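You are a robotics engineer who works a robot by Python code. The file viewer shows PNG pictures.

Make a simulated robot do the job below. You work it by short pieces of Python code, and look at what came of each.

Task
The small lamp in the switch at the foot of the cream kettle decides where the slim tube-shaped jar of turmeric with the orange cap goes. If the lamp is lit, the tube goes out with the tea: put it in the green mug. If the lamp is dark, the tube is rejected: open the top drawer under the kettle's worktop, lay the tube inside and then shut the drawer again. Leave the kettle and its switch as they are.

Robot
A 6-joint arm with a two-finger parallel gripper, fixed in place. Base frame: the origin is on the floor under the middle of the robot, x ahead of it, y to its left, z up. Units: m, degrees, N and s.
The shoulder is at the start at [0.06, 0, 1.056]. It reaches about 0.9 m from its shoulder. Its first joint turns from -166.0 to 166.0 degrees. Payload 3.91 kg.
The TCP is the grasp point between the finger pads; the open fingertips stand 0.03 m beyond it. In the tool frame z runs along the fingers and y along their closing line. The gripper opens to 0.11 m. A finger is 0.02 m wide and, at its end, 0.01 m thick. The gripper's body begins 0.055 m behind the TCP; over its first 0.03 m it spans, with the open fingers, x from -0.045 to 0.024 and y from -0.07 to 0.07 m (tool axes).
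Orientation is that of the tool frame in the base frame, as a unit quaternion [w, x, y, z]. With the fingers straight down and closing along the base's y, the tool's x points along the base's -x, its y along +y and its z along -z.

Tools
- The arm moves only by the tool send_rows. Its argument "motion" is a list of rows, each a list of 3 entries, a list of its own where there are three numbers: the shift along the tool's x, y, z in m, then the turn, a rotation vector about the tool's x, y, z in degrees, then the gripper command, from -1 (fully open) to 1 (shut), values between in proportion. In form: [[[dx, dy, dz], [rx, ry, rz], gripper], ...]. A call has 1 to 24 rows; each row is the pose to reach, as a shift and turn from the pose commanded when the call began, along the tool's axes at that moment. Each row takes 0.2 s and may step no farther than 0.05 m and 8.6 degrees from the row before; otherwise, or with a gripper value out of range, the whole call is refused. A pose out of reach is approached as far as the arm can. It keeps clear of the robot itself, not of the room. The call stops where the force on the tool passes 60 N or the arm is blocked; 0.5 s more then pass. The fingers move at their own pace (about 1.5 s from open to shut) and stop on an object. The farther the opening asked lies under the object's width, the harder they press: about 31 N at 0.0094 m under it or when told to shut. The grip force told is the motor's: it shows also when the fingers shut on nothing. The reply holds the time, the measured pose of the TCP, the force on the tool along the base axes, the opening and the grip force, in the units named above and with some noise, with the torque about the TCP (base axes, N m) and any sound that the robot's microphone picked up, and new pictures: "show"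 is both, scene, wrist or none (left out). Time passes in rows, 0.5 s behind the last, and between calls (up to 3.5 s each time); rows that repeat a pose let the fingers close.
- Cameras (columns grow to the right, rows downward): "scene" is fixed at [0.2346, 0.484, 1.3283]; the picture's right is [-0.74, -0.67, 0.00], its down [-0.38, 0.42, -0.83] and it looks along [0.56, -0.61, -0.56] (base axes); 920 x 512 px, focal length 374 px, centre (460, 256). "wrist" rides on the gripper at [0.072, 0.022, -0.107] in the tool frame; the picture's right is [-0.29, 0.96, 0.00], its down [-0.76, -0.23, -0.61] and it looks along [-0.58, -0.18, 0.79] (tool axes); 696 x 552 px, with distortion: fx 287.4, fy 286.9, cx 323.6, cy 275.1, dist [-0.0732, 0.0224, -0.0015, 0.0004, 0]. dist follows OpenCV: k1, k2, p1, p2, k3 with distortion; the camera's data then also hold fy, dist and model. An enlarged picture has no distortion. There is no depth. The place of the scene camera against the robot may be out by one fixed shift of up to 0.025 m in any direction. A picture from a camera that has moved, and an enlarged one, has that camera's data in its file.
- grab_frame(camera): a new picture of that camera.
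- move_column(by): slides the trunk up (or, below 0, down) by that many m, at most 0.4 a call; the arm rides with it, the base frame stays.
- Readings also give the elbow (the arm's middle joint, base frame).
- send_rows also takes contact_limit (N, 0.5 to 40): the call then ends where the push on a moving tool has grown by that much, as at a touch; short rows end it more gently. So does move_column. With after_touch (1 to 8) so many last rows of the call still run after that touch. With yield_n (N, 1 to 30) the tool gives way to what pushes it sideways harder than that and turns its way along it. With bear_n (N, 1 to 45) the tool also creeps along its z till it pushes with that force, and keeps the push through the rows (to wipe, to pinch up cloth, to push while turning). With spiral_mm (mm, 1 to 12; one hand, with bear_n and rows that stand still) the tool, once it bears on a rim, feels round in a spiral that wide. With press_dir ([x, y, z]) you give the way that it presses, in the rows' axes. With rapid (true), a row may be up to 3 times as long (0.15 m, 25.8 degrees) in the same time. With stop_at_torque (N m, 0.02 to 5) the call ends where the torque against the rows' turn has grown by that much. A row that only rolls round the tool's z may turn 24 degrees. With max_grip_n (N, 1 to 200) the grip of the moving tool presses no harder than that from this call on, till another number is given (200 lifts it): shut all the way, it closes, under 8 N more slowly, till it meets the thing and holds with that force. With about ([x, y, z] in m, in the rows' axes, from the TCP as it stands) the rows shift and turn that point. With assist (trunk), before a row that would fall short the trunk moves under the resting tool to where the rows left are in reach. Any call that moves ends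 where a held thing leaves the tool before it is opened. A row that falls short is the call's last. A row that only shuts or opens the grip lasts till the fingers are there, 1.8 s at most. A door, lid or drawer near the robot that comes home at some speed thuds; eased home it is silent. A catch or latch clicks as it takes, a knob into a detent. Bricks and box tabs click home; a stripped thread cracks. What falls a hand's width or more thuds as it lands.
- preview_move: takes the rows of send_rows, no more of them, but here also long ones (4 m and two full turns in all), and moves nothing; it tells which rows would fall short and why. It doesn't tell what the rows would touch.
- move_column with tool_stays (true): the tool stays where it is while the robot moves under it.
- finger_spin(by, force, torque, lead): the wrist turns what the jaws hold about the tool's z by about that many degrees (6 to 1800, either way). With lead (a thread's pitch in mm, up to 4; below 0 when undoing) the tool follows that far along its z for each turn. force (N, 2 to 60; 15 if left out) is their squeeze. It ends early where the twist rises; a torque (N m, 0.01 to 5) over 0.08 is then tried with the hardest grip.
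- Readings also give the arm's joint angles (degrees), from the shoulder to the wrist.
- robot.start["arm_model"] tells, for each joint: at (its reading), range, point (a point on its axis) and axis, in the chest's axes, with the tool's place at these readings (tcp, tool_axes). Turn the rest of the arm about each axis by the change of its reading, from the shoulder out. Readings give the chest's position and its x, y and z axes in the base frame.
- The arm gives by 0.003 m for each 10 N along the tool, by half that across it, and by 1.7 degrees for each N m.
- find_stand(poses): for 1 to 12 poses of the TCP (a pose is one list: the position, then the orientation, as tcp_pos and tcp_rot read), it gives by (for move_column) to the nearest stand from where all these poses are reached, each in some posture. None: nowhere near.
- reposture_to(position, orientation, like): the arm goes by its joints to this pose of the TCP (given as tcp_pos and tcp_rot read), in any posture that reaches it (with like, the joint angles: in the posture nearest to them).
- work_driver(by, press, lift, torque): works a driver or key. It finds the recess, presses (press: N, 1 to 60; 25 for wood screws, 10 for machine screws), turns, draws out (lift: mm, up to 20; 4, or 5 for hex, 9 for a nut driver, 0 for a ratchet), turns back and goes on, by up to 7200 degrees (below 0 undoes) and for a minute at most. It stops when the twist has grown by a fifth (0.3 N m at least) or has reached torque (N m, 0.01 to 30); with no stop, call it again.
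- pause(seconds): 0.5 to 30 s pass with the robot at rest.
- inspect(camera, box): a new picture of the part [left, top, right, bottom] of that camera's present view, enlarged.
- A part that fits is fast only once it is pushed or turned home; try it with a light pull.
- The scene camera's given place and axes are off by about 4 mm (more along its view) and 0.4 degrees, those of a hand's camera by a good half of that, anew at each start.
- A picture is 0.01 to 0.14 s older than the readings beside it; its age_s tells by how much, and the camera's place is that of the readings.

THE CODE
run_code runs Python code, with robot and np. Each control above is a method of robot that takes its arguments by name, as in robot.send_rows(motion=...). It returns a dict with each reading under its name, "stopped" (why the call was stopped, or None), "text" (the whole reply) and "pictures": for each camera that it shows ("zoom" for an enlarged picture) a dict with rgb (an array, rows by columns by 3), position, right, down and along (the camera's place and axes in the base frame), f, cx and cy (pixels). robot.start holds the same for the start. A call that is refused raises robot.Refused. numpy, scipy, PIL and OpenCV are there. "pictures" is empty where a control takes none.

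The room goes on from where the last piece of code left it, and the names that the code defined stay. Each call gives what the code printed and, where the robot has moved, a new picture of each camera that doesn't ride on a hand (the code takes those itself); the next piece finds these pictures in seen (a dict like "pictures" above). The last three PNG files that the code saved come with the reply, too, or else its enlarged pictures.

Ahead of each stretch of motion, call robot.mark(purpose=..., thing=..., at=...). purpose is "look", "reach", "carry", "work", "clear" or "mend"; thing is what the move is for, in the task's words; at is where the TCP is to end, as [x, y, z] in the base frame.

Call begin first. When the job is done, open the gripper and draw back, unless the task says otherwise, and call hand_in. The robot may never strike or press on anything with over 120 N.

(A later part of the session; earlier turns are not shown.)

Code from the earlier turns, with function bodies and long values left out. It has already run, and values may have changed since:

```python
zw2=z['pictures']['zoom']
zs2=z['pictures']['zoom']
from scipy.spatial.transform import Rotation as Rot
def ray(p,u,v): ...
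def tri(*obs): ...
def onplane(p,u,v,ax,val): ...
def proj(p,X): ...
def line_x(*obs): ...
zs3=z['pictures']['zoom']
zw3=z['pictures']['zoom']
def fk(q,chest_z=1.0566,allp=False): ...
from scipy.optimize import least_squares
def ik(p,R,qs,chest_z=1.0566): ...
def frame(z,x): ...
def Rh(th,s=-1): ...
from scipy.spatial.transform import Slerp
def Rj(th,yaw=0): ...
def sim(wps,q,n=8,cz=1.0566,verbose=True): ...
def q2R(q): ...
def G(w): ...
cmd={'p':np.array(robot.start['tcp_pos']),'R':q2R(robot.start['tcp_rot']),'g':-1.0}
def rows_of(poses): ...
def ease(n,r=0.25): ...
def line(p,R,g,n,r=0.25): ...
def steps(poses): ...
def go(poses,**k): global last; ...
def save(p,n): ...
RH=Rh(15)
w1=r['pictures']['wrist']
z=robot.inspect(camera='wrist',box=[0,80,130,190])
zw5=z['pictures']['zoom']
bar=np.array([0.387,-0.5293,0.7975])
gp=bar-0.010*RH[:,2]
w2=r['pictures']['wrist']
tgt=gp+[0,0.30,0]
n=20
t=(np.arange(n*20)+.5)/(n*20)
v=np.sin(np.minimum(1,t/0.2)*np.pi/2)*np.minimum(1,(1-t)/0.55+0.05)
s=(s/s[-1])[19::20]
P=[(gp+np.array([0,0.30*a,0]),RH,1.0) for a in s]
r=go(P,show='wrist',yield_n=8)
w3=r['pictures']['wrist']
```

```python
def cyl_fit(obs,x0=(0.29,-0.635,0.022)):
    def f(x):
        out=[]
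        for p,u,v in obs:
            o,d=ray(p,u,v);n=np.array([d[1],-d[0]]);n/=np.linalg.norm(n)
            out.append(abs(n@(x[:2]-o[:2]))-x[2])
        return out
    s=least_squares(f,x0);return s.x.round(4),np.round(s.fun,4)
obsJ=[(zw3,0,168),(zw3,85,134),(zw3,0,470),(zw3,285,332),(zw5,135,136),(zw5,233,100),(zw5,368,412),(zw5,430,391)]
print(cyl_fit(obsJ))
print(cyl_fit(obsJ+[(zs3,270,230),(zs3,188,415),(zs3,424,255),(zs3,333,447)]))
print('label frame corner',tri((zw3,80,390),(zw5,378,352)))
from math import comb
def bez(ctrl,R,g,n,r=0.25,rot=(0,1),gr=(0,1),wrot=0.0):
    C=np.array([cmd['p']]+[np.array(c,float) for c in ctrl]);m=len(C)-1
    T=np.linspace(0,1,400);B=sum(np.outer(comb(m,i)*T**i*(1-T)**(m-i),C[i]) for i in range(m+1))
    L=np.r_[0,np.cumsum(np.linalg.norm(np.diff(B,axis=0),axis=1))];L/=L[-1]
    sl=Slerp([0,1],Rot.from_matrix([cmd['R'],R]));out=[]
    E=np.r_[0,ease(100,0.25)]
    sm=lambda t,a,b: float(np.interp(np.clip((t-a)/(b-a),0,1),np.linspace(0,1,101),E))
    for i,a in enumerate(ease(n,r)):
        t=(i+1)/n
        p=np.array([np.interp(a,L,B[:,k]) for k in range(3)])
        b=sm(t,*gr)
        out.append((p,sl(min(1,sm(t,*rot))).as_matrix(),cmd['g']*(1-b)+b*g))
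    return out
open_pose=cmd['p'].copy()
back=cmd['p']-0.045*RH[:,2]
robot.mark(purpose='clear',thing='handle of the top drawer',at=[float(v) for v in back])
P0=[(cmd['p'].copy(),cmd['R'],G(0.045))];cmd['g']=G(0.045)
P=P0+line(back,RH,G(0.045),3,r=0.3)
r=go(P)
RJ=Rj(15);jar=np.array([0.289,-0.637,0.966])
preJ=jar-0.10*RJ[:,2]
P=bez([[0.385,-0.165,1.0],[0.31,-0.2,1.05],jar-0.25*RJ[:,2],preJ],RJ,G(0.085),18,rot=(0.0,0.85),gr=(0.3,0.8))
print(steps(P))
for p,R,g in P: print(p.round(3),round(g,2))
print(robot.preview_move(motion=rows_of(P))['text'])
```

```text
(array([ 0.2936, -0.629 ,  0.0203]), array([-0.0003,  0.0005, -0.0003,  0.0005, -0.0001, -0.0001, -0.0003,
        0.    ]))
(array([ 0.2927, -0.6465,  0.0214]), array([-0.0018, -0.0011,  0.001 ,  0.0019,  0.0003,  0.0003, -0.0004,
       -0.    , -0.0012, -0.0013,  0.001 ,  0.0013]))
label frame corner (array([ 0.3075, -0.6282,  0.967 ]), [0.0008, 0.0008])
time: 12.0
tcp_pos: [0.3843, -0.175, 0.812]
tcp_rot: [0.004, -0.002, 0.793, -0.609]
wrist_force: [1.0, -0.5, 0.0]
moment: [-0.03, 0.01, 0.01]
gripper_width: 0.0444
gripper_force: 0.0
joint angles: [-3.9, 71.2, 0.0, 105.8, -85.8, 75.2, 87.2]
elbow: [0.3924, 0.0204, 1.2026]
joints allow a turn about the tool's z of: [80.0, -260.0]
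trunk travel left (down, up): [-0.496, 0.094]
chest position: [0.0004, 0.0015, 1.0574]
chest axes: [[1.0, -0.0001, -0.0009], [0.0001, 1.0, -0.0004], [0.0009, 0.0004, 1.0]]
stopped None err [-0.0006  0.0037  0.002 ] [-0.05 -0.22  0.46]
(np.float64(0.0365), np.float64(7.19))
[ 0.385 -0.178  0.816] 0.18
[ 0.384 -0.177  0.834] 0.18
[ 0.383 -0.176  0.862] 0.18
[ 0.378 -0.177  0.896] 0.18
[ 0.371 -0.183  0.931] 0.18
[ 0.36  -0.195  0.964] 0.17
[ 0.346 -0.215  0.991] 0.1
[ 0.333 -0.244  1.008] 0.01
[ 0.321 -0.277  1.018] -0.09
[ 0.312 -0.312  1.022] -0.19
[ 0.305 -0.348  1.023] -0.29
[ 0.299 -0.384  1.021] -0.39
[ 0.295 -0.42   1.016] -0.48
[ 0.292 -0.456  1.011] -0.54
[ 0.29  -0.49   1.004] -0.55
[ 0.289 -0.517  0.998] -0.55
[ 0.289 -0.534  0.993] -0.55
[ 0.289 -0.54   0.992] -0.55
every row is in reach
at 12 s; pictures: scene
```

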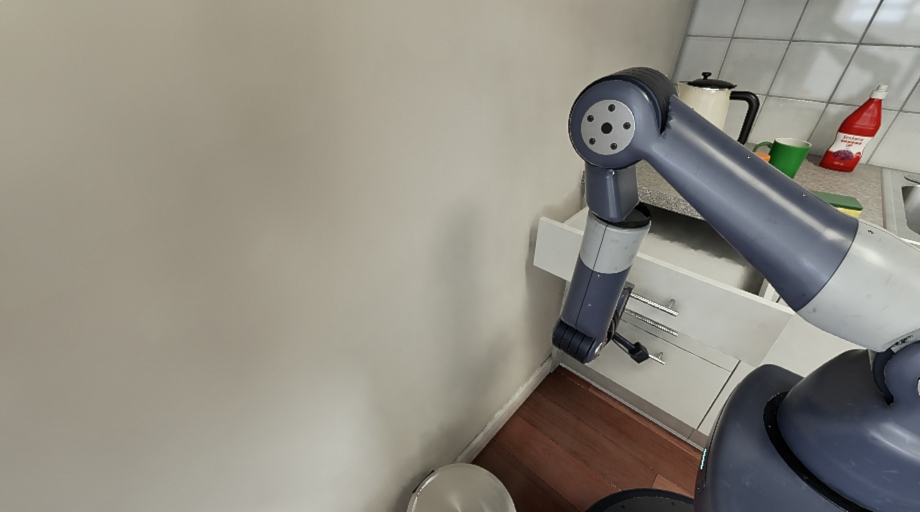

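```python
jar=np.array([0.293,-0.638,0.964])
preJ=jar-0.09*RJ[:,2]
P=bez([[0.385,-0.165,1.0],[0.31,-0.2,1.05],jar-0.25*RJ[:,2],preJ],RJ,G(0.08),18,rot=(0.0,0.85),gr=(0.3,0.8))
print(steps(P))
robot.mark(purpose='reach',thing='tube-shaped jar of turmeric',at=[float(v) for v in jar])
r=go(P,show='wrist');w4=r['pictures']['wrist'];save(w4,'w4.png')
z=robot.inspect(camera='scene',box=[520,180,820,380]);zs5=z['pictures']['zoom'];save(zs5,'z11.png')
```

```text
(np.float64(0.0372), np.float64(7.19))
time: 16.1
tcp_pos: [0.2957, -0.5475, 0.9891]
tcp_rot: [0.427, 0.562, -0.561, 0.432]
wrist_force: [-0.1, 0.4, -0.9]
moment: [0.0, -0.03, 0.01]
gripper_width: 0.0802
gripper_force: 0.1
joint angles: [56.3, 46.2, 0.0, 96.7, -132.5, 46.1, -27.1]
elbow: [0.1951, -0.201, 1.3298]
joints allow a turn about the tool's z of: [200.0, -140.0]
trunk travel left (down, up): [-0.496, 0.094]
chest position: [-0.0002, -0.0017, 1.056]
chest axes: [[1.0, 0.0, -0.0003], [0.0, 1.0, 0.0006], [0.0003, -0.0006, 1.0]]
stopped None err [0.0027 0.0036 0.0018] [ 0.17 -0.27  0.31]
at 16 s; pictures: scene, w4.png, z11.png
```

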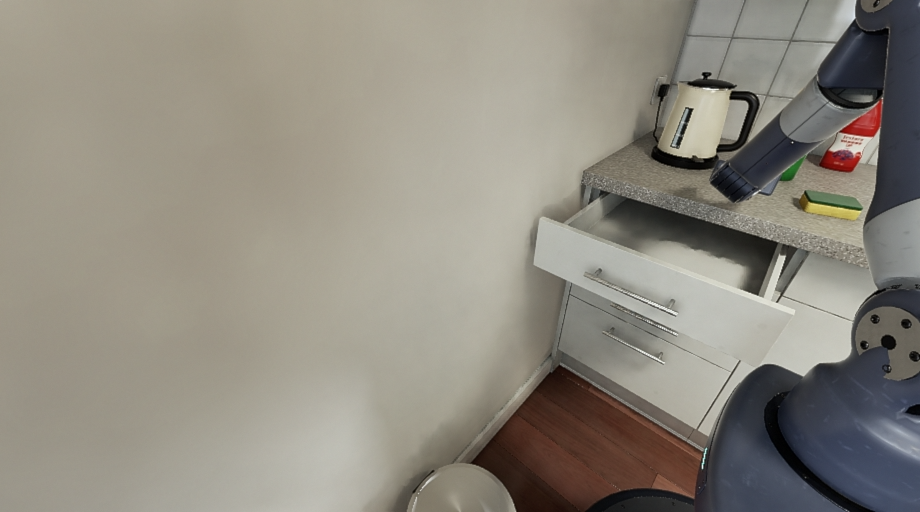

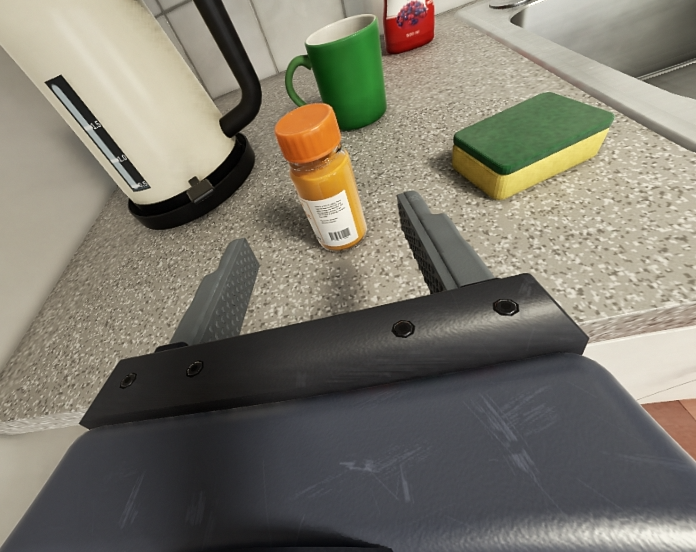

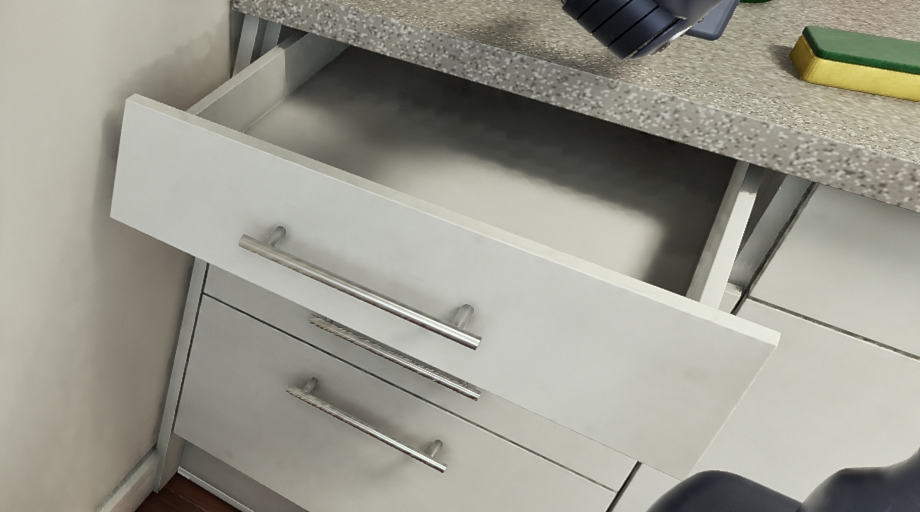

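```python
z=robot.inspect(camera='wrist',box=[225,95,425,255]);zw6=z['pictures']['zoom'];save(zw6,'z12.png')
print(z['text'][:300])
z=robot.inspect(camera='scene',box=[665,140,735,179]);save(z['pictures']['zoom'],'z13.png')
z=robot.inspect(camera='wrist',box=[150,150,250,230]);save(z['pictures']['zoom'],'z14.png')
print('front top corners',onplane(zs5,127,100,1,-0.266),onplane(zs5,777,345,1,-0.266),'bottom',onplane(zs5,111,217,1,-0.266))
for uv in [(187,110),(197,114),(687,296),(702,302),(719,309)]: print(uv,[onplane(zs5,*uv,2,zz) for zz in (0.83,0.845)])
for xx in (0.60,0.61,0.62): print(xx,'floor',onplane(zs5,246,131,0,xx),onplane(zs5,345,50,0,xx),'wall top',onplane(zs5,198,114,0,xx),onplane(zs5,310,34,0,xx))
```

```text
3.31 times; it has an f, cx and cy of its own
front top corners [ 0.6443 -0.266   0.8738] [ 0.1272 -0.266   0.8742] bottom [ 0.6444 -0.266   0.7322]
(187, 110) [array([ 0.6249, -0.3621,  0.83  ]), array([ 0.6131, -0.3366,  0.845 ])]
(197, 114) [array([ 0.6128, -0.3615,  0.83  ]), array([ 0.6014, -0.3361,  0.845 ])]
(687, 296) [array([ 0.1771, -0.3603,  0.83  ]), array([ 0.1788, -0.3349,  0.845 ])]
(702, 302) [array([ 0.167 , -0.3597,  0.83  ]), array([ 0.169 , -0.3343,  0.845 ])]
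(719, 309) [array([ 0.1556, -0.3587,  0.83  ]), array([ 0.158 , -0.3333,  0.845 ])]
0.6 floor [ 0.6    -0.4729  0.7657] [ 0.6    -0.755   0.7676] wall top [ 0.6    -0.3354  0.8458] [ 0.6    -0.6056  0.8419]
0.61 floor [ 0.61   -0.4991  0.7503] [ 0.61   -0.7889  0.7522] wall top [ 0.61   -0.3578  0.8326] [ 0.61   -0.6354  0.8286]
0.62 floor [ 0.62   -0.5253  0.7349] [ 0.62   -0.8228  0.7369] wall top [ 0.62   -0.3802  0.8194] [ 0.62   -0.6652  0.8152]
at 16 s; pictures: z12.png, z13.png, z14.png
```

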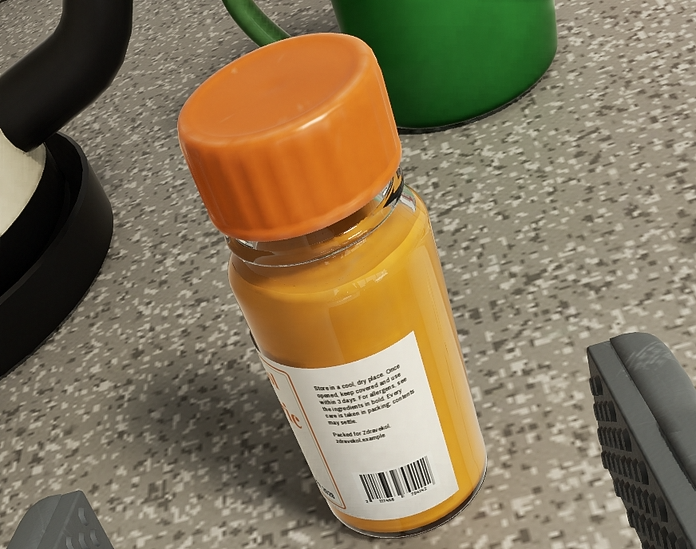

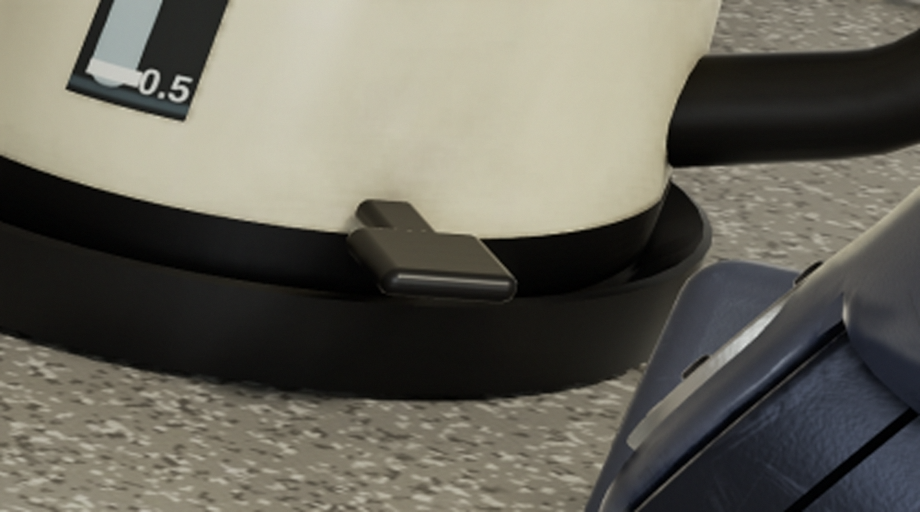

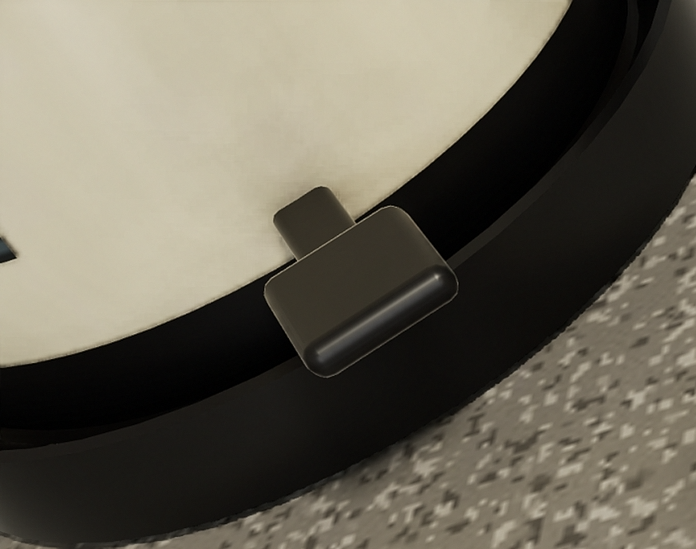

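```python
print('label top corner',tri((zw5,203,170),(zw6,414,331)))
print('label low corner',tri((zw3,160,161),(zw6,459,490)))
print('frame corner',tri((zw3,80,390),(zw5,378,352),(zw6,287,374)))
print('barcode',tri((zw3,183,238),(zw6,397,480)))
o6=[(zw6,231,285),(zw6,326,500),(zw6,430,220),(zw6,486,460)]
print(cyl_fit(obsJ+o6))
def circ_fit(p,uvs,z,x0=(0.29,-0.635,0.021)):
    Q=np.array([onplane(p,u,v,2,z)[:2] for u,v in uvs])
    s=least_squares(lambda x:np.linalg.norm(Q-x[:2],axis=1)-x[2],x0);return s.x.round(4)
for zz in (1.0,1.005,1.01,1.015,1.02): print(zz,circ_fit(zw6,[(179,125),(215,73),(270,44),(330,33),(372,55),(345,105),(270,137),(205,143)],zz))
for zz in (0.912,0.916,0.92): print(zz,circ_fit(zw6,[(330,508),(355,531),(395,538),(440,524),(475,495),(486,468)],zz))
print(zw6['position'],w4['position'])
```

```text
label top corner (array([ 0.2809, -0.625 ,  0.9687]), [0.0012, 0.0012])
label low corner (array([ 0.281, -0.608,  0.939]), [0.0002, 0.0002])
frame corner (array([ 0.3083, -0.6271,  0.9668]), [0.0009, 0.0015, 0.0017])
barcode (array([ 0.2928, -0.6066,  0.948 ]), [0.0, 0.0])
(array([ 0.2936, -0.6302,  0.0201]), array([-0.    ,  0.0007, -0.0001,  0.0007,  0.0003,  0.0002, -0.0002,
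        0.0002, -0.0004, -0.0003, -0.0004, -0.0007]))
1.0 [ 0.299  -0.6777  0.0219]
1.005 [ 0.2975 -0.6653  0.0207]
1.01 [ 0.2961 -0.653   0.0194]
1.015 [ 0.2946 -0.6406  0.0181]
1.02 [ 0.2932 -0.6283  0.0169]
0.912 [ 0.2955 -0.645   0.0214]
0.916 [ 0.295  -0.6408  0.0209]
0.92 [ 0.2945 -0.6367  0.0205]
[ 0.2739 -0.464   1.0866] [ 0.2739 -0.464   1.0866]
at 16 s; pictures: none, as the robot has not moved
```

```python
jar=np.array([0.2945,-0.644,0.956])
gj=jar-0.015*RJ[:,2]
robot.mark(purpose='reach',thing='tube-shaped jar of turmeric',at=[float(v) for v in gj])
P=line(gj,RJ,G(0.07),6,r=0.35)+[(gj,RJ,1.0)]
r=go(P,show='wrist',max_grip_n=22);w5=r['pictures']['wrist'];save(w5,'w5.png')
z=robot.inspect(camera='wrist',box=[200,130,440,320]);zw7=z['pictures']['zoom'];save(zw7,'z15.png')
```

```text
time: 18.8
tcp_pos: [0.297, -0.6295, 0.9622]
tcp_rot: [-0.427, -0.562, 0.562, -0.43]
wrist_force: [0.1, -1.2, -0.6]
moment: [0.0, -0.01, -0.01]
gripper_width: 0.0424
gripper_force: 20.6
joint angles: [61.3, 56.2, 0.0, 81.3, -134.2, 40.0, -29.9]
elbow: [0.1965, -0.2521, 1.2823]
joints allow a turn about the tool's z of: [200.0, -140.0]
trunk travel left (down, up): [-0.496, 0.094]
chest position: [-0.0001, -0.002, 1.056]
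chest axes: [[1.0, 0.0, -0.0004], [0.0, 1.0, 0.0009], [0.0004, -0.0009, 1.0]]
stopped None err [0.0025 0.     0.0023] [ 0.35 -0.19  0.15]
at 19 s; pictures: scene, w5.png, z15.png
```

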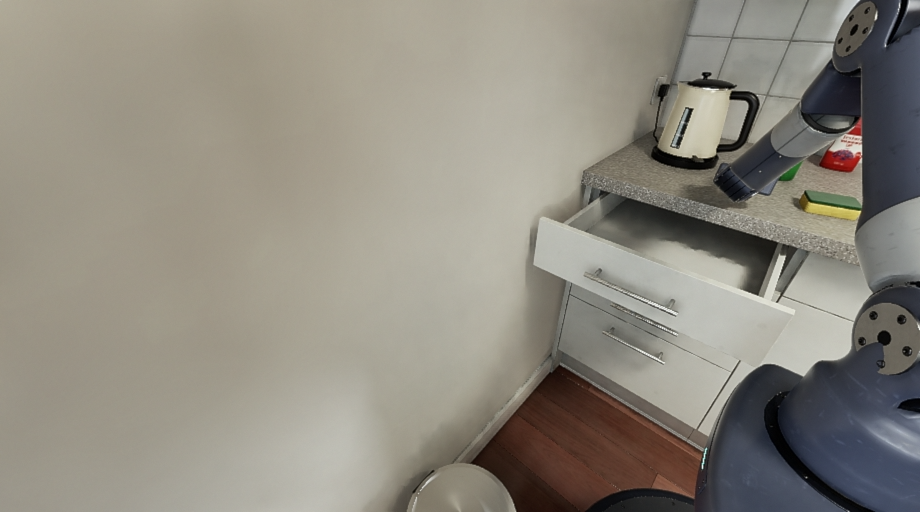

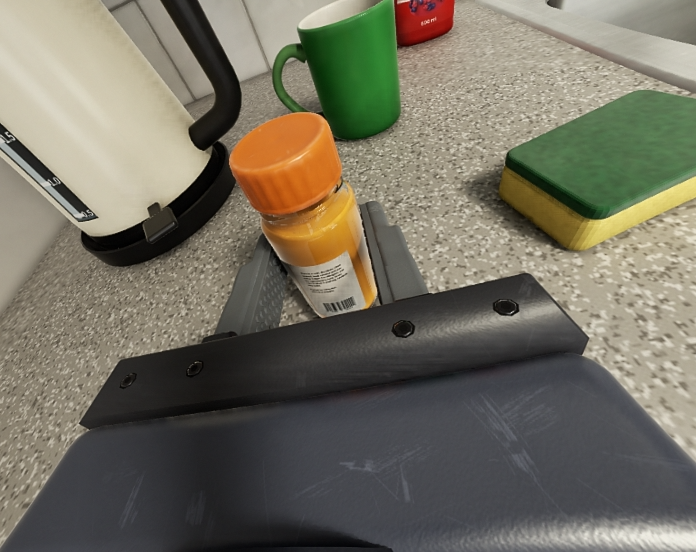

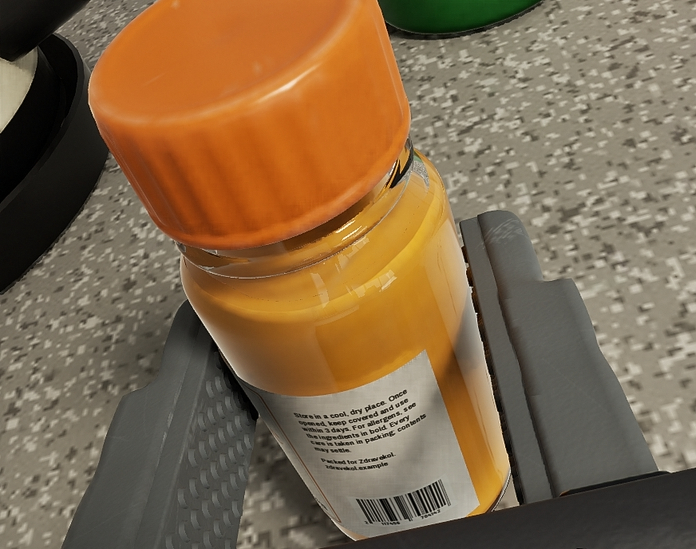

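```python
print(cyl_fit([(zw7,190,300),(zw7,320,520),(zw7,445,195),(zw7,508,465)]))
def cyl_fit_r(obs,r):
    def f(x):
        out=[]
        for p,u,v in obs:
            o,d=ray(p,u,v);n=np.array([d[1],-d[0]]);n/=np.linalg.norm(n)
            out.append(abs(n@(x[:2]-o[:2]))-r)
        return out
    s=least_squares(f,(0.295,-0.64));return s.x.round(4),np.round(s.fun,4)
print(cyl_fit_r([(zw7,190,300),(zw7,320,520),(zw7,445,195),(zw7,508,465)],0.0217))
print(cyl_fit_r(o6,0.0217))
print('label corner',tri((zw6,414,331),(zw7,426,350)))
z0={'position':np.array([0.2346,0.484,1.3283]),'right':np.array([-0.7401,-0.6725,0]),'down':np.array([-0.3792,0.4173,-0.8259]),'along':np.array([0.5554,-0.6112,-0.5639]),'f':958.4,'cx':-257.6,'cy':553.0}
R0=q2R(robot.start['tcp_rot']);p0=np.array(robot.start['tcp_pos'])
print('cam centre proj',proj(z0,[0.2839,-0.2843,1.2275]))
camp=[]
for uv in [(657,62),(612,97),(572,62),(617,28),(640,35),(636,15),(585,92)]:
    X=onplane(z0,*uv,1,-0.28);camp.append(R0.T@(X-p0));print(uv,camp[-1].round(3))
for uv in [(338,140),(355,85)]:
    X=onplane(z0,*uv,1,-0.29);print(uv,(R0.T@(X-p0)).round(3))
RL=Rj(105)
print('cam offsets at laying',[(RL@c).round(3) for c in camp])
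lay=np.array([0.35,-0.368,0.785])
P=bez([gj+[0,0.0,0.07],[0.33,-0.45,1.06],[0.35,-0.368,1.02],[0.35,-0.368,0.93],lay+[0,0,0.04]],RL,1.0,20,rot=(0.05,0.78))
print(steps(P))
q=np.array(last['joint angles'])
for p,R,g in P:
    q,e=ik(p,R,q);print(p.round(3),'cam',(p+R@camp[0]).round(3),'jar foot',(p+R@RJ.T@np.array([0,-0.0145,-0.05])).round(3),q.round(0))
print(robot.preview_move(motion=rows_of(P))['text'])
```

```text
(array([ 0.2744, -0.5453, -0.    ]), array([0., 0., 0., 0.]))
(array([ 0.2986, -0.6461]), array([-0.0012,  0.0011,  0.0007, -0.0007]))
(array([ 0.2958, -0.6471]), array([-0.0001,  0.0001,  0.0002, -0.0002]))
label corner (array([ 0.2835, -0.6295,  0.9659]), [0.0012, 0.0012])
cam centre proj [573.4 109.9]
(657, 62) [ 0.099  0.025 -0.135]
(612, 97) [ 0.087  0.025 -0.117]
(572, 62) [ 0.062  0.025 -0.132]
(617, 28) [ 0.076  0.025 -0.15 ]
(640, 35) [ 0.087  0.025 -0.147]
(636, 15) [ 0.081  0.025 -0.157]
(585, 92) [ 0.074  0.025 -0.118]
(338, 140) [-0.044  0.015 -0.075]
(355, 85) [-0.045  0.015 -0.109]
cam offsets at laying [array([-0.025, -0.131,  0.105]), array([-0.025, -0.114,  0.09 ]), array([-0.025, -0.094,  0.111]), array([-0.025, -0.112,  0.125]), array([-0.025, -0.122,  0.12 ]), array([-0.025, -0.119,  0.13 ]), array([-0.025, -0.102,  0.095])]
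(np.float64(0.0266), np.float64(7.53))
[ 0.295 -0.629  0.964] cam [ 0.269 -0.524  1.095] jar foot [ 0.295 -0.644  0.914] [  61.   56.    0.   81. -134.   40.  -30.]
[ 0.295 -0.626  0.975] cam [ 0.27  -0.524  1.109] jar foot [ 0.295 -0.639  0.925] [  61.   54.    0.   82. -131.   38.  -33.]
[ 0.297 -0.615  0.99 ] cam [ 0.272 -0.524  1.131] jar foot [ 0.297 -0.624  0.939] [  61.   50.    0.   83. -122.   33.  -42.]
[ 0.301 -0.596  1.004] cam [ 0.276 -0.522  1.154] jar foot [ 0.301 -0.599  0.952] [  60.   45.    0.   84. -105.   28.  -58.]
[ 0.306 -0.572  1.014] cam [ 0.281 -0.518  1.173] jar foot [ 0.306 -0.568  0.962] [ 59.  41.   0.  84. -81.  26. -80.]
[ 0.311 -0.547  1.02 ] cam [ 0.286 -0.514  1.185] jar foot [ 0.311 -0.536  0.969] [  58.   38.    0.   84.  -58.   28. -102.]
[ 0.317 -0.521  1.024] cam [ 0.292 -0.51   1.191] jar foot [ 0.317 -0.504  0.975] [  57.   36.    0.   83.  -40.   33. -118.]
[ 0.322 -0.495  1.024] cam [ 0.297 -0.506  1.191] jar foot [ 0.322 -0.471  0.977] [  56.   34.    0.   82.  -28.   39. -127.]
[ 0.328 -0.469  1.02 ] cam [ 0.303 -0.502  1.184] jar foot [ 0.328 -0.44   0.977] [  55.   34.    0.   82.  -20.   46. -134.]
[ 0.333 -0.444  1.013] cam [ 0.308 -0.499  1.171] jar foot [ 0.333 -0.409  0.974] [  55.   34.    0.   81.  -13.   52. -138.]
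[ 0.338 -0.421  1.   ] cam [ 0.313 -0.496  1.15 ] jar foot [ 0.338 -0.382  0.966] [  54.   35.    0.   80.   -7.   57. -141.]
[ 0.342 -0.402  0.982] cam [ 0.317 -0.495  1.121] jar foot [ 0.342 -0.358  0.954] [  54.   38.    0.   79.   -1.   62. -144.]
[ 0.346 -0.387  0.96 ] cam [ 0.32  -0.498  1.086] jar foot [ 0.346 -0.34   0.938] [  55.   41.    0.   78.    3.   66. -146.]
[ 0.348 -0.377  0.936] cam [ 0.323 -0.5    1.05 ] jar foot [ 0.348 -0.329  0.918] [  55.   45.    0.   76.    7.   68. -148.]
[ 0.349 -0.372  0.91 ] cam [ 0.324 -0.501  1.016] jar foot [ 0.349 -0.322  0.895] [  56.   48.    0.   76.    9.   68. -150.]
[ 0.35  -0.369  0.884] cam [ 0.325 -0.5    0.989] jar foot [ 0.35  -0.319  0.869] [  56.   51.    0.   76.    9.   65. -150.]
[ 0.35  -0.368  0.86 ] cam [ 0.325 -0.499  0.965] jar foot [ 0.35  -0.318  0.845] [  55.   53.    0.   77.   10.   63. -151.]
[ 0.35  -0.368  0.841] cam [ 0.325 -0.499  0.946] jar foot [ 0.35  -0.318  0.827] [  55.   56.    0.   77.   10.   61. -151.]
[ 0.35  -0.368  0.829] cam [ 0.325 -0.499  0.934] jar foot [ 0.35  -0.318  0.815] [  55.   57.    0.   77.   10.   59. -151.]
[ 0.35  -0.368  0.825] cam [ 0.325 -0.499  0.93 ] jar foot [ 0.35  -0.318  0.811] [  55.   57.    0.   77.   10.   59. -151.]
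every row is in reach
at 19 s; pictures: scene
```

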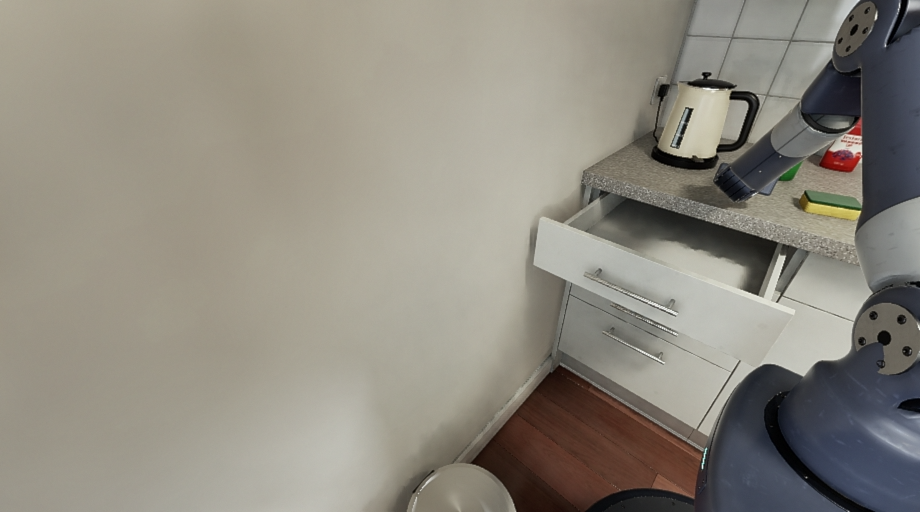

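```python
lay=np.array([0.35,-0.371,0.785])
P=bez([gj+[0,0.0,0.08],[0.33,-0.45,1.06],[0.35,-0.371,1.02],[0.35,-0.371,0.93],lay+[0,0,0.035]],RL,1.0,22,rot=(0.05,0.78))
print(steps(P))
robot.mark(purpose='carry',thing='tube-shaped jar of turmeric',at=[float(v) for v in lay])
r=go(P,show='wrist');w6=r['pictures']['wrist'];save(w6,'w6.png')
z=robot.inspect(camera='scene',box=[520,160,820,360]);zs6=z['pictures']['zoom'];save(zs6,'z16.png')
```

```text
(np.float64(0.0246), np.float64(6.85))
time: 23.6
tcp_pos: [0.3508, -0.37, 0.8231]
tcp_rot: [-0.094, 0.705, -0.697, -0.09]
wrist_force: [-0.2, 0.2, -1.7]
moment: [-0.03, 0.02, -0.04]
gripper_width: 0.0423
gripper_force: 20.2
joint angles: [55.5, 57.6, 0.0, 76.5, 10.1, 58.5, -152.3]
elbow: [0.2236, -0.2419, 1.274]
joints allow a turn about the tool's z of: [320.0, -20.0]
trunk travel left (down, up): [-0.496, 0.094]
chest position: [0.0001, -0.0019, 1.056]
chest axes: [[1.0, 0.0, -0.0005], [0.0, 1.0, 0.0007], [0.0005, -0.0007, 1.0]]
stopped None err [0.0008 0.001  0.0031] [-0.05 -0.41  0.6 ]
at 24 s; pictures: scene, w6.png, z16.png
```

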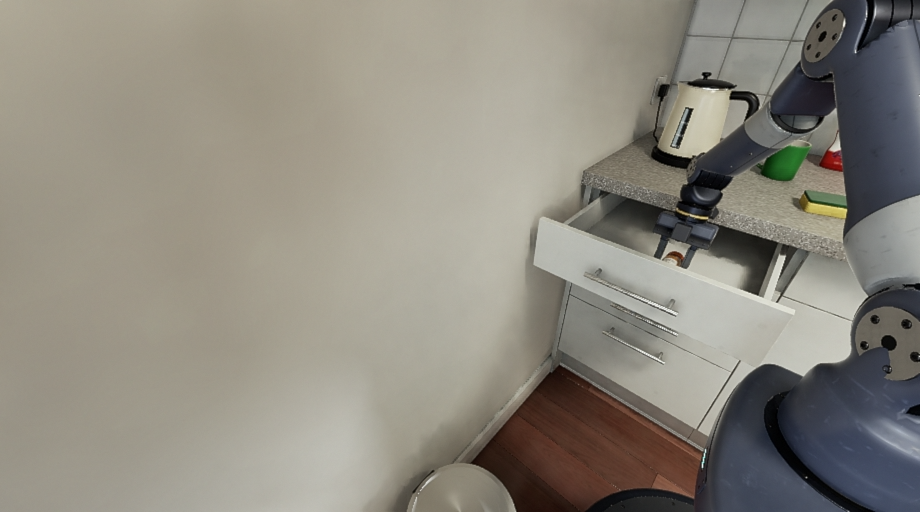

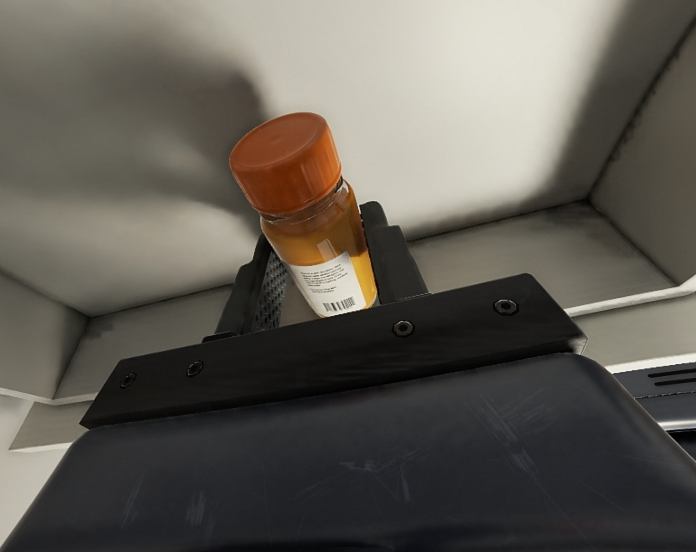

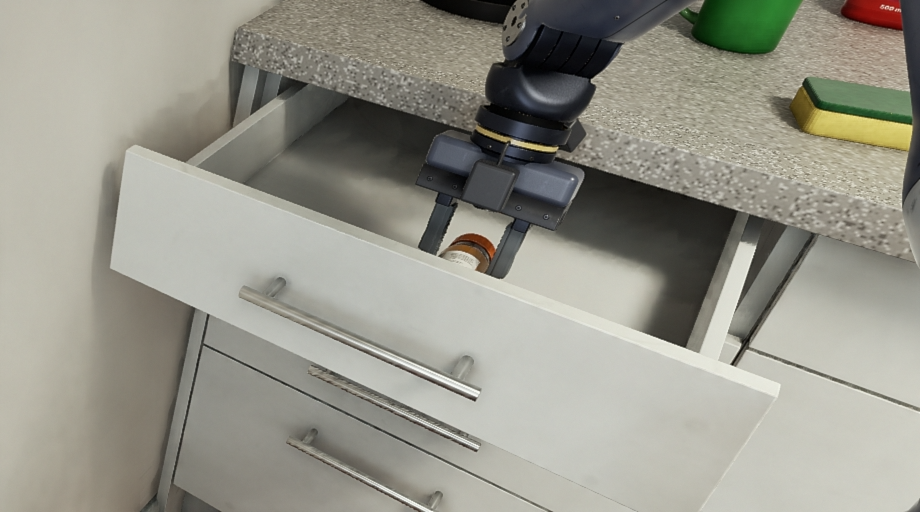

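```python
for zz in (0.74,0.75,0.76): print(zz,onplane(w6,589,199,2,zz),onplane(w6,88,317,2,zz))
s0=cmd['p'].copy()
P=[(s0+[0,0,-0.005*(i+1)],RL,1.0) for i in range(10)]
r=go(P,show='wrist',contact_limit=3);w7=r['pictures']['wrist'];save(w7,'w7.png')
```

```text
0.74 [ 0.1519 -0.2777  0.74  ] [ 0.6399 -0.2786  0.74  ]
0.75 [ 0.1626 -0.2891  0.75  ] [ 0.6213 -0.2898  0.75  ]
0.76 [ 0.1732 -0.3004  0.76  ] [ 0.6026 -0.3011  0.76  ]
time: 25.4
tcp_pos: [0.352, -0.3685, 0.7975]
tcp_rot: [-0.094, 0.705, -0.697, -0.09]
wrist_force: [-0.4, -0.7, -1.7]
moment: [0.01, 0.01, -0.01]
gripper_width: 0.0423
gripper_force: 20.6
joint angles: [55.5, 60.6, 0.0, 76.0, 10.4, 56.1, -152.8]
elbow: [0.2338, -0.2468, 1.2612]
joints allow a turn about the tool's z of: [320.0, -20.0]
trunk travel left (down, up): [-0.496, 0.094]
chest position: [-0.0, -0.0019, 1.056]
chest axes: [[1.0, 0.0, -0.0005], [0.0, 1.0, 0.0007], [0.0005, -0.0007, 1.0]]
stopped in row 7: the force on the tool changed by as much as was asked; the commanded pose now lies on the row's line, as far along as the tool got
stopped stopped in row 7: the force on the tool changed by as much as was asked; the commanded pose now lies on the row's line, as far along as the tool got err [0.002  0.0025 0.0275] [-0.05 -0.41  0.6 ]
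at 25 s; pictures: scene, w7.png
```

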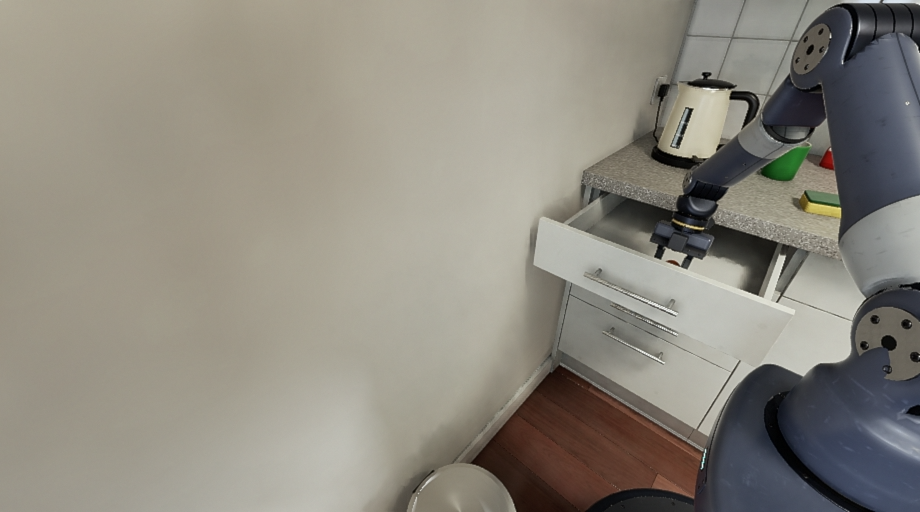

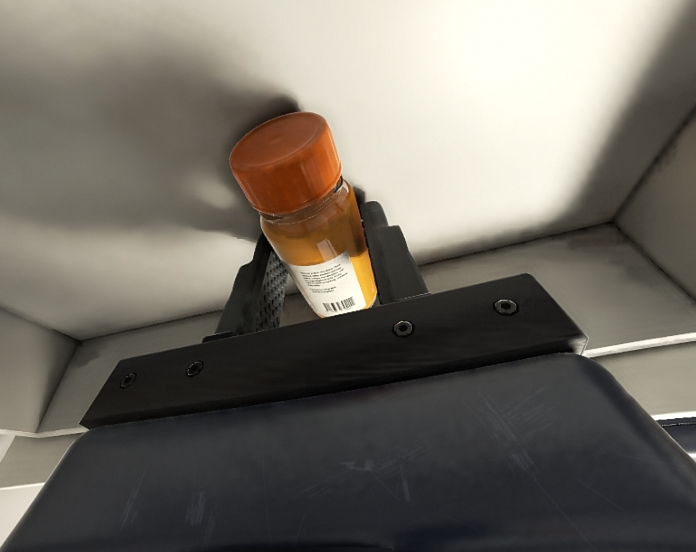

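```python
c1=tri((w6,589,199),(w7,613,220));c2=tri((w6,88,317),(w7,79,340));print(c1,c2)
fz=(c1[0][2]+c2[0][2])/2
assert abs(fz-0.76)<0.012
up=np.array([0.355,-0.362,0.925])
robot.mark(purpose='clear',thing='tube-shaped jar of turmeric',at=[float(v) for v in up])
P0=[(cmd['p'].copy(),cmd['R'],G(0.066))];cmd['g']=G(0.066)
P=P0+line(up,Rj(98),G(0.066),6,r=0.35)
print(steps(P))
r=go(P,show='wrist');w8=r['pictures']['wrist'];save(w8,'w8.png')
```

```text
(array([ 0.1637, -0.2919,  0.7518]), [0.0011, 0.0011]) (array([ 0.6235, -0.2875,  0.7485]), [0.0008, 0.0008])
(np.float64(0.0285), np.float64(1.56))
time: 27.4
tcp_pos: [0.3549, -0.3621, 0.9244]
tcp_rot: [0.048, -0.702, 0.709, 0.051]
wrist_force: [0.2, 0.5, -1.0]
moment: [0.0, 0.0, -0.01]
gripper_width: 0.0662
gripper_force: 0.0
joint angles: [52.9, 43.5, 0.0, 80.5, 5.3, 62.8, -145.1]
elbow: [0.1999, -0.1842, 1.3428]
joints allow a turn about the tool's z of: [310.0, -20.0]
trunk travel left (down, up): [-0.496, 0.094]
chest position: [-0.0001, -0.0016, 1.056]
chest axes: [[1.0, 0.0, -0.0004], [0.0, 1.0, 0.0005], [0.0004, -0.0005, 1.0]]
stopped None err [-0.0001 -0.0001 -0.0006] [ 0.03  0.28 -0.55]
at 27 s; pictures: scene, w8.png
```

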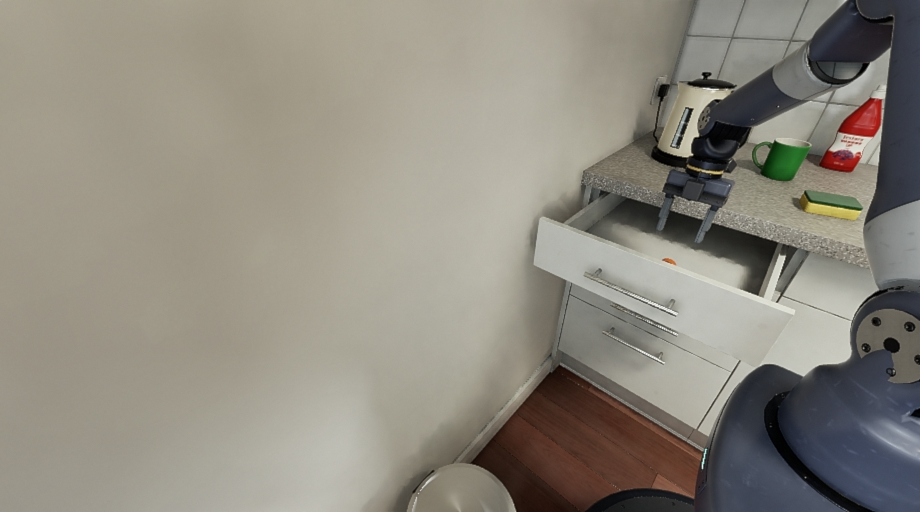

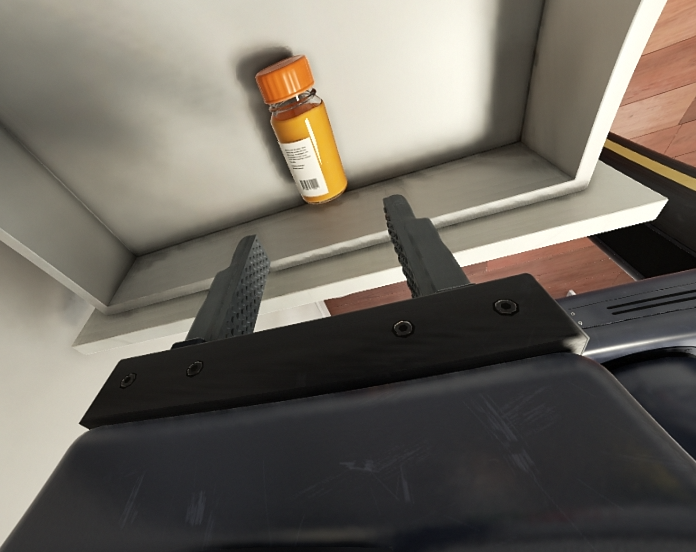

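```python
RP=Rj(30)
pp=np.array([0.387,-0.224,0.838])
P=bez([[0.365,-0.31,0.965],[0.387,-0.17,0.96],[0.387,-0.185,0.845],pp],RP,G(0.02),14,rot=(0,0.95),gr=(0.1,0.8))
print(steps(P))
q=np.array(last['joint angles'])
for p,R,g in P:
    q,e=ik(p,R,q);print(p.round(3),'tip',(p+R@[0,0,0.03]).round(3),q.round(0))
for y in (-0.3,-0.4,-0.47,-0.54):
    q,e=ik(np.array([0.387,y,0.838]),RP,q);print(y,q.round(0))
pv=robot.preview_move(motion=rows_of(P))['text'];print(pv)
print('front top edge',onplane(w8,668,200,2,0.872),onplane(w8,655,219,2,0.872),onplane(w8,74,346,2,0.872))
assert 'every row' in pv
robot.mark(purpose='reach',thing='front of the top drawer',at=[float(v) for v in pp])
r=go(P,show='wrist');w9=r['pictures']['wrist'];save(w9,'w9.png')
```

```text
(np.float64(0.0219), np.float64(6.25))
[ 0.356 -0.358  0.928] tip [ 0.356 -0.355  0.898] [  52.   42.    0.   82.    5.   61. -145.]
[ 0.358 -0.346  0.934] tip [ 0.358 -0.345  0.904] [  50.   39.    0.   86.    2.   57. -141.]
[ 0.361 -0.328  0.941] tip [ 0.361 -0.33   0.911] [  46.   35.    0.   91.   -3.   51. -135.]
[ 0.365 -0.307  0.945] tip [ 0.365 -0.312  0.915] [  42.   32.    0.   97.  -10.   45. -125.]
[ 0.369 -0.285  0.945] tip [ 0.369 -0.294  0.916] [  37.   30.    0.  102.  -20.   41. -113.]
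[ 0.372 -0.264  0.942] tip [ 0.372 -0.275  0.914] [ 31.  29.   0. 106. -32.  38. -97.]
[ 0.376 -0.244  0.935] tip [ 0.376 -0.258  0.908] [ 25.  29.   0. 110. -45.  37. -79.]
[ 0.379 -0.225  0.924] tip [ 0.379 -0.242  0.899] [ 19.  32.   0. 113. -58.  39. -61.]
[ 0.382 -0.211  0.908] tip [ 0.382 -0.23   0.885] [ 13.  36.   0. 114. -69.  43. -46.]
[ 0.385 -0.202  0.888] tip [ 0.385 -0.224  0.867] [  9.  42.   0. 114. -77.  48. -32.]
[ 0.386 -0.202  0.866] tip [ 0.386 -0.225  0.848] [  7.  49.   0. 113. -83.  53. -22.]
[ 0.387 -0.209  0.848] tip [ 0.387 -0.234  0.832] [  6.  55.   0. 112. -88.  57. -16.]
[ 0.387 -0.219  0.839] tip [ 0.387 -0.245  0.824] [  7.  58.   0. 111. -90.  59. -14.]
[ 0.387 -0.224  0.838] tip [ 0.387 -0.25   0.823] [  8.  58.   0. 110. -91.  59. -13.]
-0.3 [  21.   58.    0.  107. -102.   56.  -17.]
-0.4 [  34.   60.    0.   98. -111.   50.  -23.]
-0.47 [  42.   62.    0.   90. -113.   45.  -30.]
-0.54 [  48.   66.    0.   79. -112.   39.  -38.]
every row is in reach
front top edge [ 0.1381 -0.2941  0.872 ] [ 0.1382 -0.2788  0.872 ] [ 0.6258 -0.294   0.872 ]
time: 30.7
tcp_pos: [0.3866, -0.2251, 0.8385]
tcp_rot: [-0.353, -0.612, 0.614, -0.351]
wrist_force: [0.4, -0.1, -0.3]
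moment: [-0.03, 0.01, 0.0]
gripper_width: 0.0201
gripper_force: 0.0
joint angles: [8.3, 57.5, 0.0, 110.6, -90.8, 58.8, -13.9]
elbow: [0.3493, -0.0412, 1.2767]
joints allow a turn about the tool's z of: [180.0, -150.0]
trunk travel left (down, up): [-0.496, 0.094]
chest position: [0.0018, 0.0014, 1.0557]
chest axes: [[1.0, 0.0001, -0.0008], [-0.0001, 1.0, -0.0002], [0.0008, 0.0002, 1.0]]
stopped None err [-0.0004 -0.0011  0.0005] [ 0.27  0.06 -0.22]
at 31 s; pictures: scene, w9.png
```

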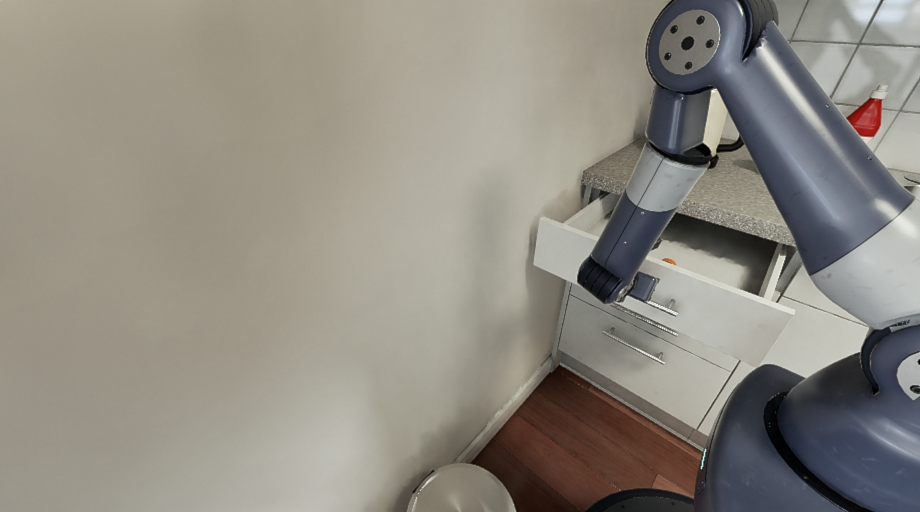

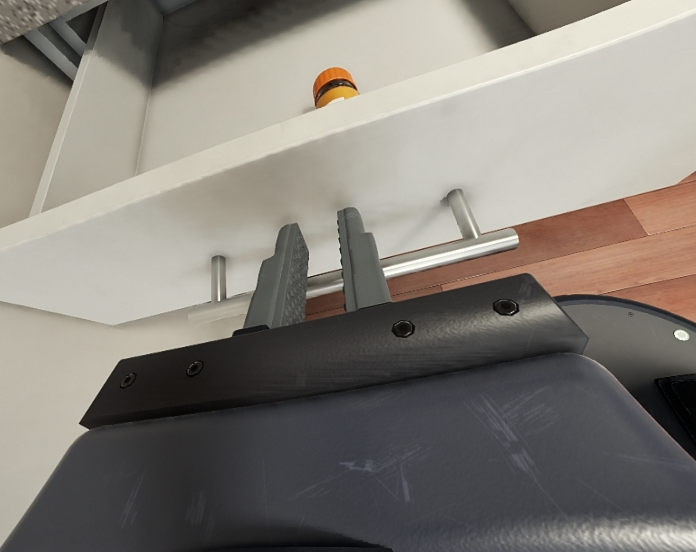

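```python
robot.mark(purpose='work',thing='top drawer',at=[0.387,-0.534,0.838])
P=line([0.387,-0.516,0.838],RP,G(0.02),20,r=0.4)
print(steps(P))
r=go(P)
if not r['stopped'] and abs(r['wrist_force'][1])<15:
    s0=cmd['p'].copy()
    r=go([(s0+[0,-0.003*(i+1),0],RP,G(0.02)) for i in range(10)],contact_limit=12,show='wrist')
    w10=r['pictures']['wrist'];save(w10,'w10.png')
z=robot.inspect(camera='scene',box=[560,150,840,400]);zs7=z['pictures']['zoom'];save(zs7,'z17.png')
```

```text
(np.float64(0.0206), np.float64(0.0))
time: 35.1
tcp_pos: [0.3862, -0.5175, 0.8386]
tcp_rot: [-0.352, -0.613, 0.615, -0.349]
wrist_force: [0.4, 4.1, -0.7]
moment: [0.04, 0.01, 0.07]
gripper_width: 0.0201
gripper_force: 0.8
joint angles: [46.1, 64.2, 0.0, 83.2, -112.4, 40.5, -35.4]
elbow: [0.278, -0.2257, 1.2418]
joints allow a turn about the tool's z of: [200.0, -130.0]
trunk travel left (down, up): [-0.496, 0.094]
chest position: [0.0013, -0.0006, 1.0565]
chest axes: [[1.0, 0.0, -0.0007], [0.0, 1.0, 0.0004], [0.0007, -0.0004, 1.0]]
stopped None err [-0.0008 -0.0015  0.0006] [ 0.56  0.13 -0.26]
time: 37.5
tcp_pos: [0.388, -0.5375, 0.8367]
tcp_rot: [-0.353, -0.613, 0.614, -0.351]
wrist_force: [0.1, 4.2, 0.6]
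moment: [-0.01, -0.02, 0.01]
gripper_width: 0.0201
gripper_force: 0.1
joint angles: [47.7, 65.4, 0.0, 79.7, -111.8, 38.9, -38.0]
elbow: [0.275, -0.235, 1.2356]
joints allow a turn about the tool's z of: [210.0, -130.0]
trunk travel left (down, up): [-0.496, 0.094]
chest position: [0.0013, -0.0007, 1.0565]
chest axes: [[1.0, -0.0002, -0.0006], [0.0002, 1.0, 0.0003], [0.0006, -0.0003, 1.0]]
heard: click
stopped in row 10: the force on the tool changed by as much as was asked; the commanded pose now lies on the row's line, as far along as the tool got
stopped stopped in row 10: the force on the tool changed by as much as was asked; the commanded pose now lies on the row's line, as far along as the tool got err [ 0.001   0.0085 -0.0013] [ 0.31  0.1  -0.15]
at 38 s; pictures: scene, w10.png, z17.png
```

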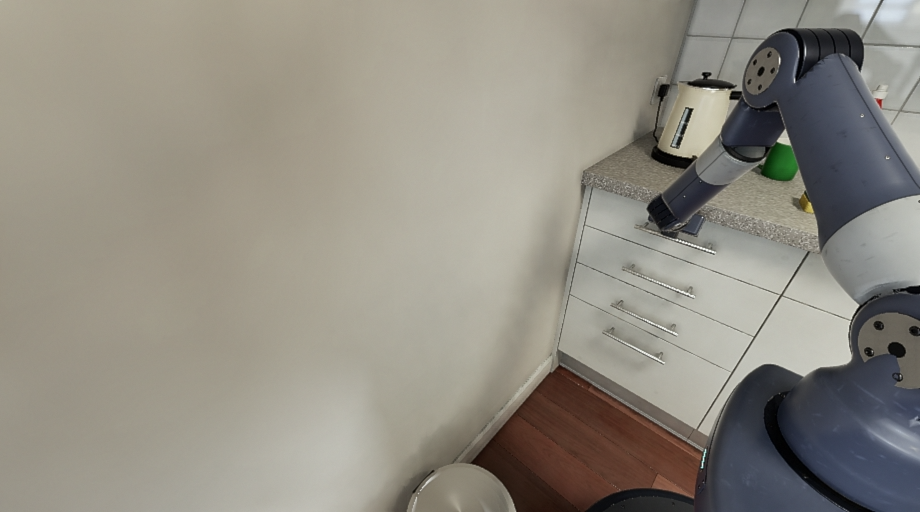

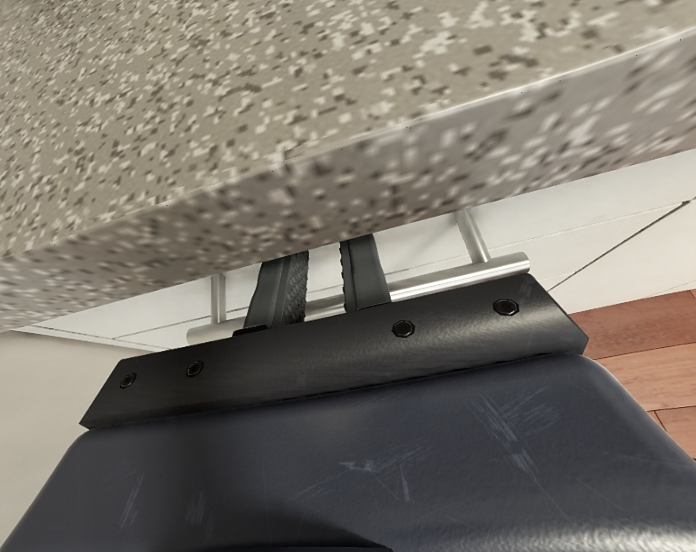

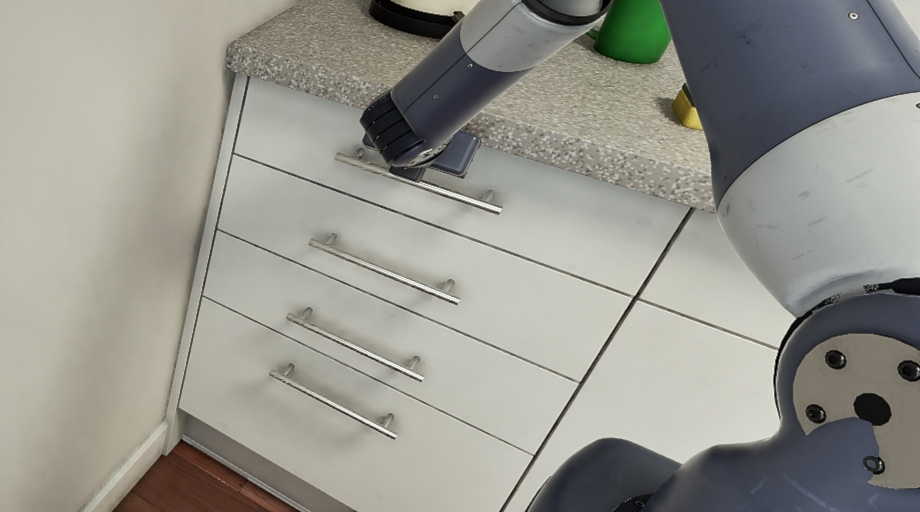

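```python
end=np.array([0.38,-0.38,0.94])
robot.mark(purpose='clear',thing='top drawer',at=[float(v) for v in end])
P=bez([cmd['p']+[0,0.10,0.005],end],RP,-1.0,9,r=0.35,gr=(0.15,0.9))
print(steps(P))
r=go(P,show='wrist');save(r['pictures']['wrist'],'w11.png')
z=robot.inspect(camera='scene',box=[560,150,840,400]);save(z['pictures']['zoom'],'z18.png')
```

```text
(np.float64(0.0294), np.float64(0.05))
time: 39.8
tcp_pos: [0.3775, -0.3799, 0.9412]
tcp_rot: [0.355, 0.612, -0.611, 0.355]
wrist_force: [-0.3, 0.2, -0.2]
moment: [-0.02, 0.01, 0.03]
gripper_width: 0.1101
gripper_force: 0.1
joint angles: [32.5, 42.6, 0.0, 105.6, -100.5, 48.0, -36.8]
elbow: [0.2483, -0.1223, 1.3456]
joints allow a turn about the tool's z of: [210.0, -130.0]
trunk travel left (down, up): [-0.496, 0.094]
chest position: [0.0012, -0.0004, 1.0565]
chest axes: [[1.0, 0.0, -0.0006], [0.0, 1.0, 0.0002], [0.0006, -0.0002, 1.0]]
stopped None err [-0.0025  0.0001  0.0012] [-0.27  0.04  0.07]
at 40 s; pictures: scene, w11.png, z18.png
```

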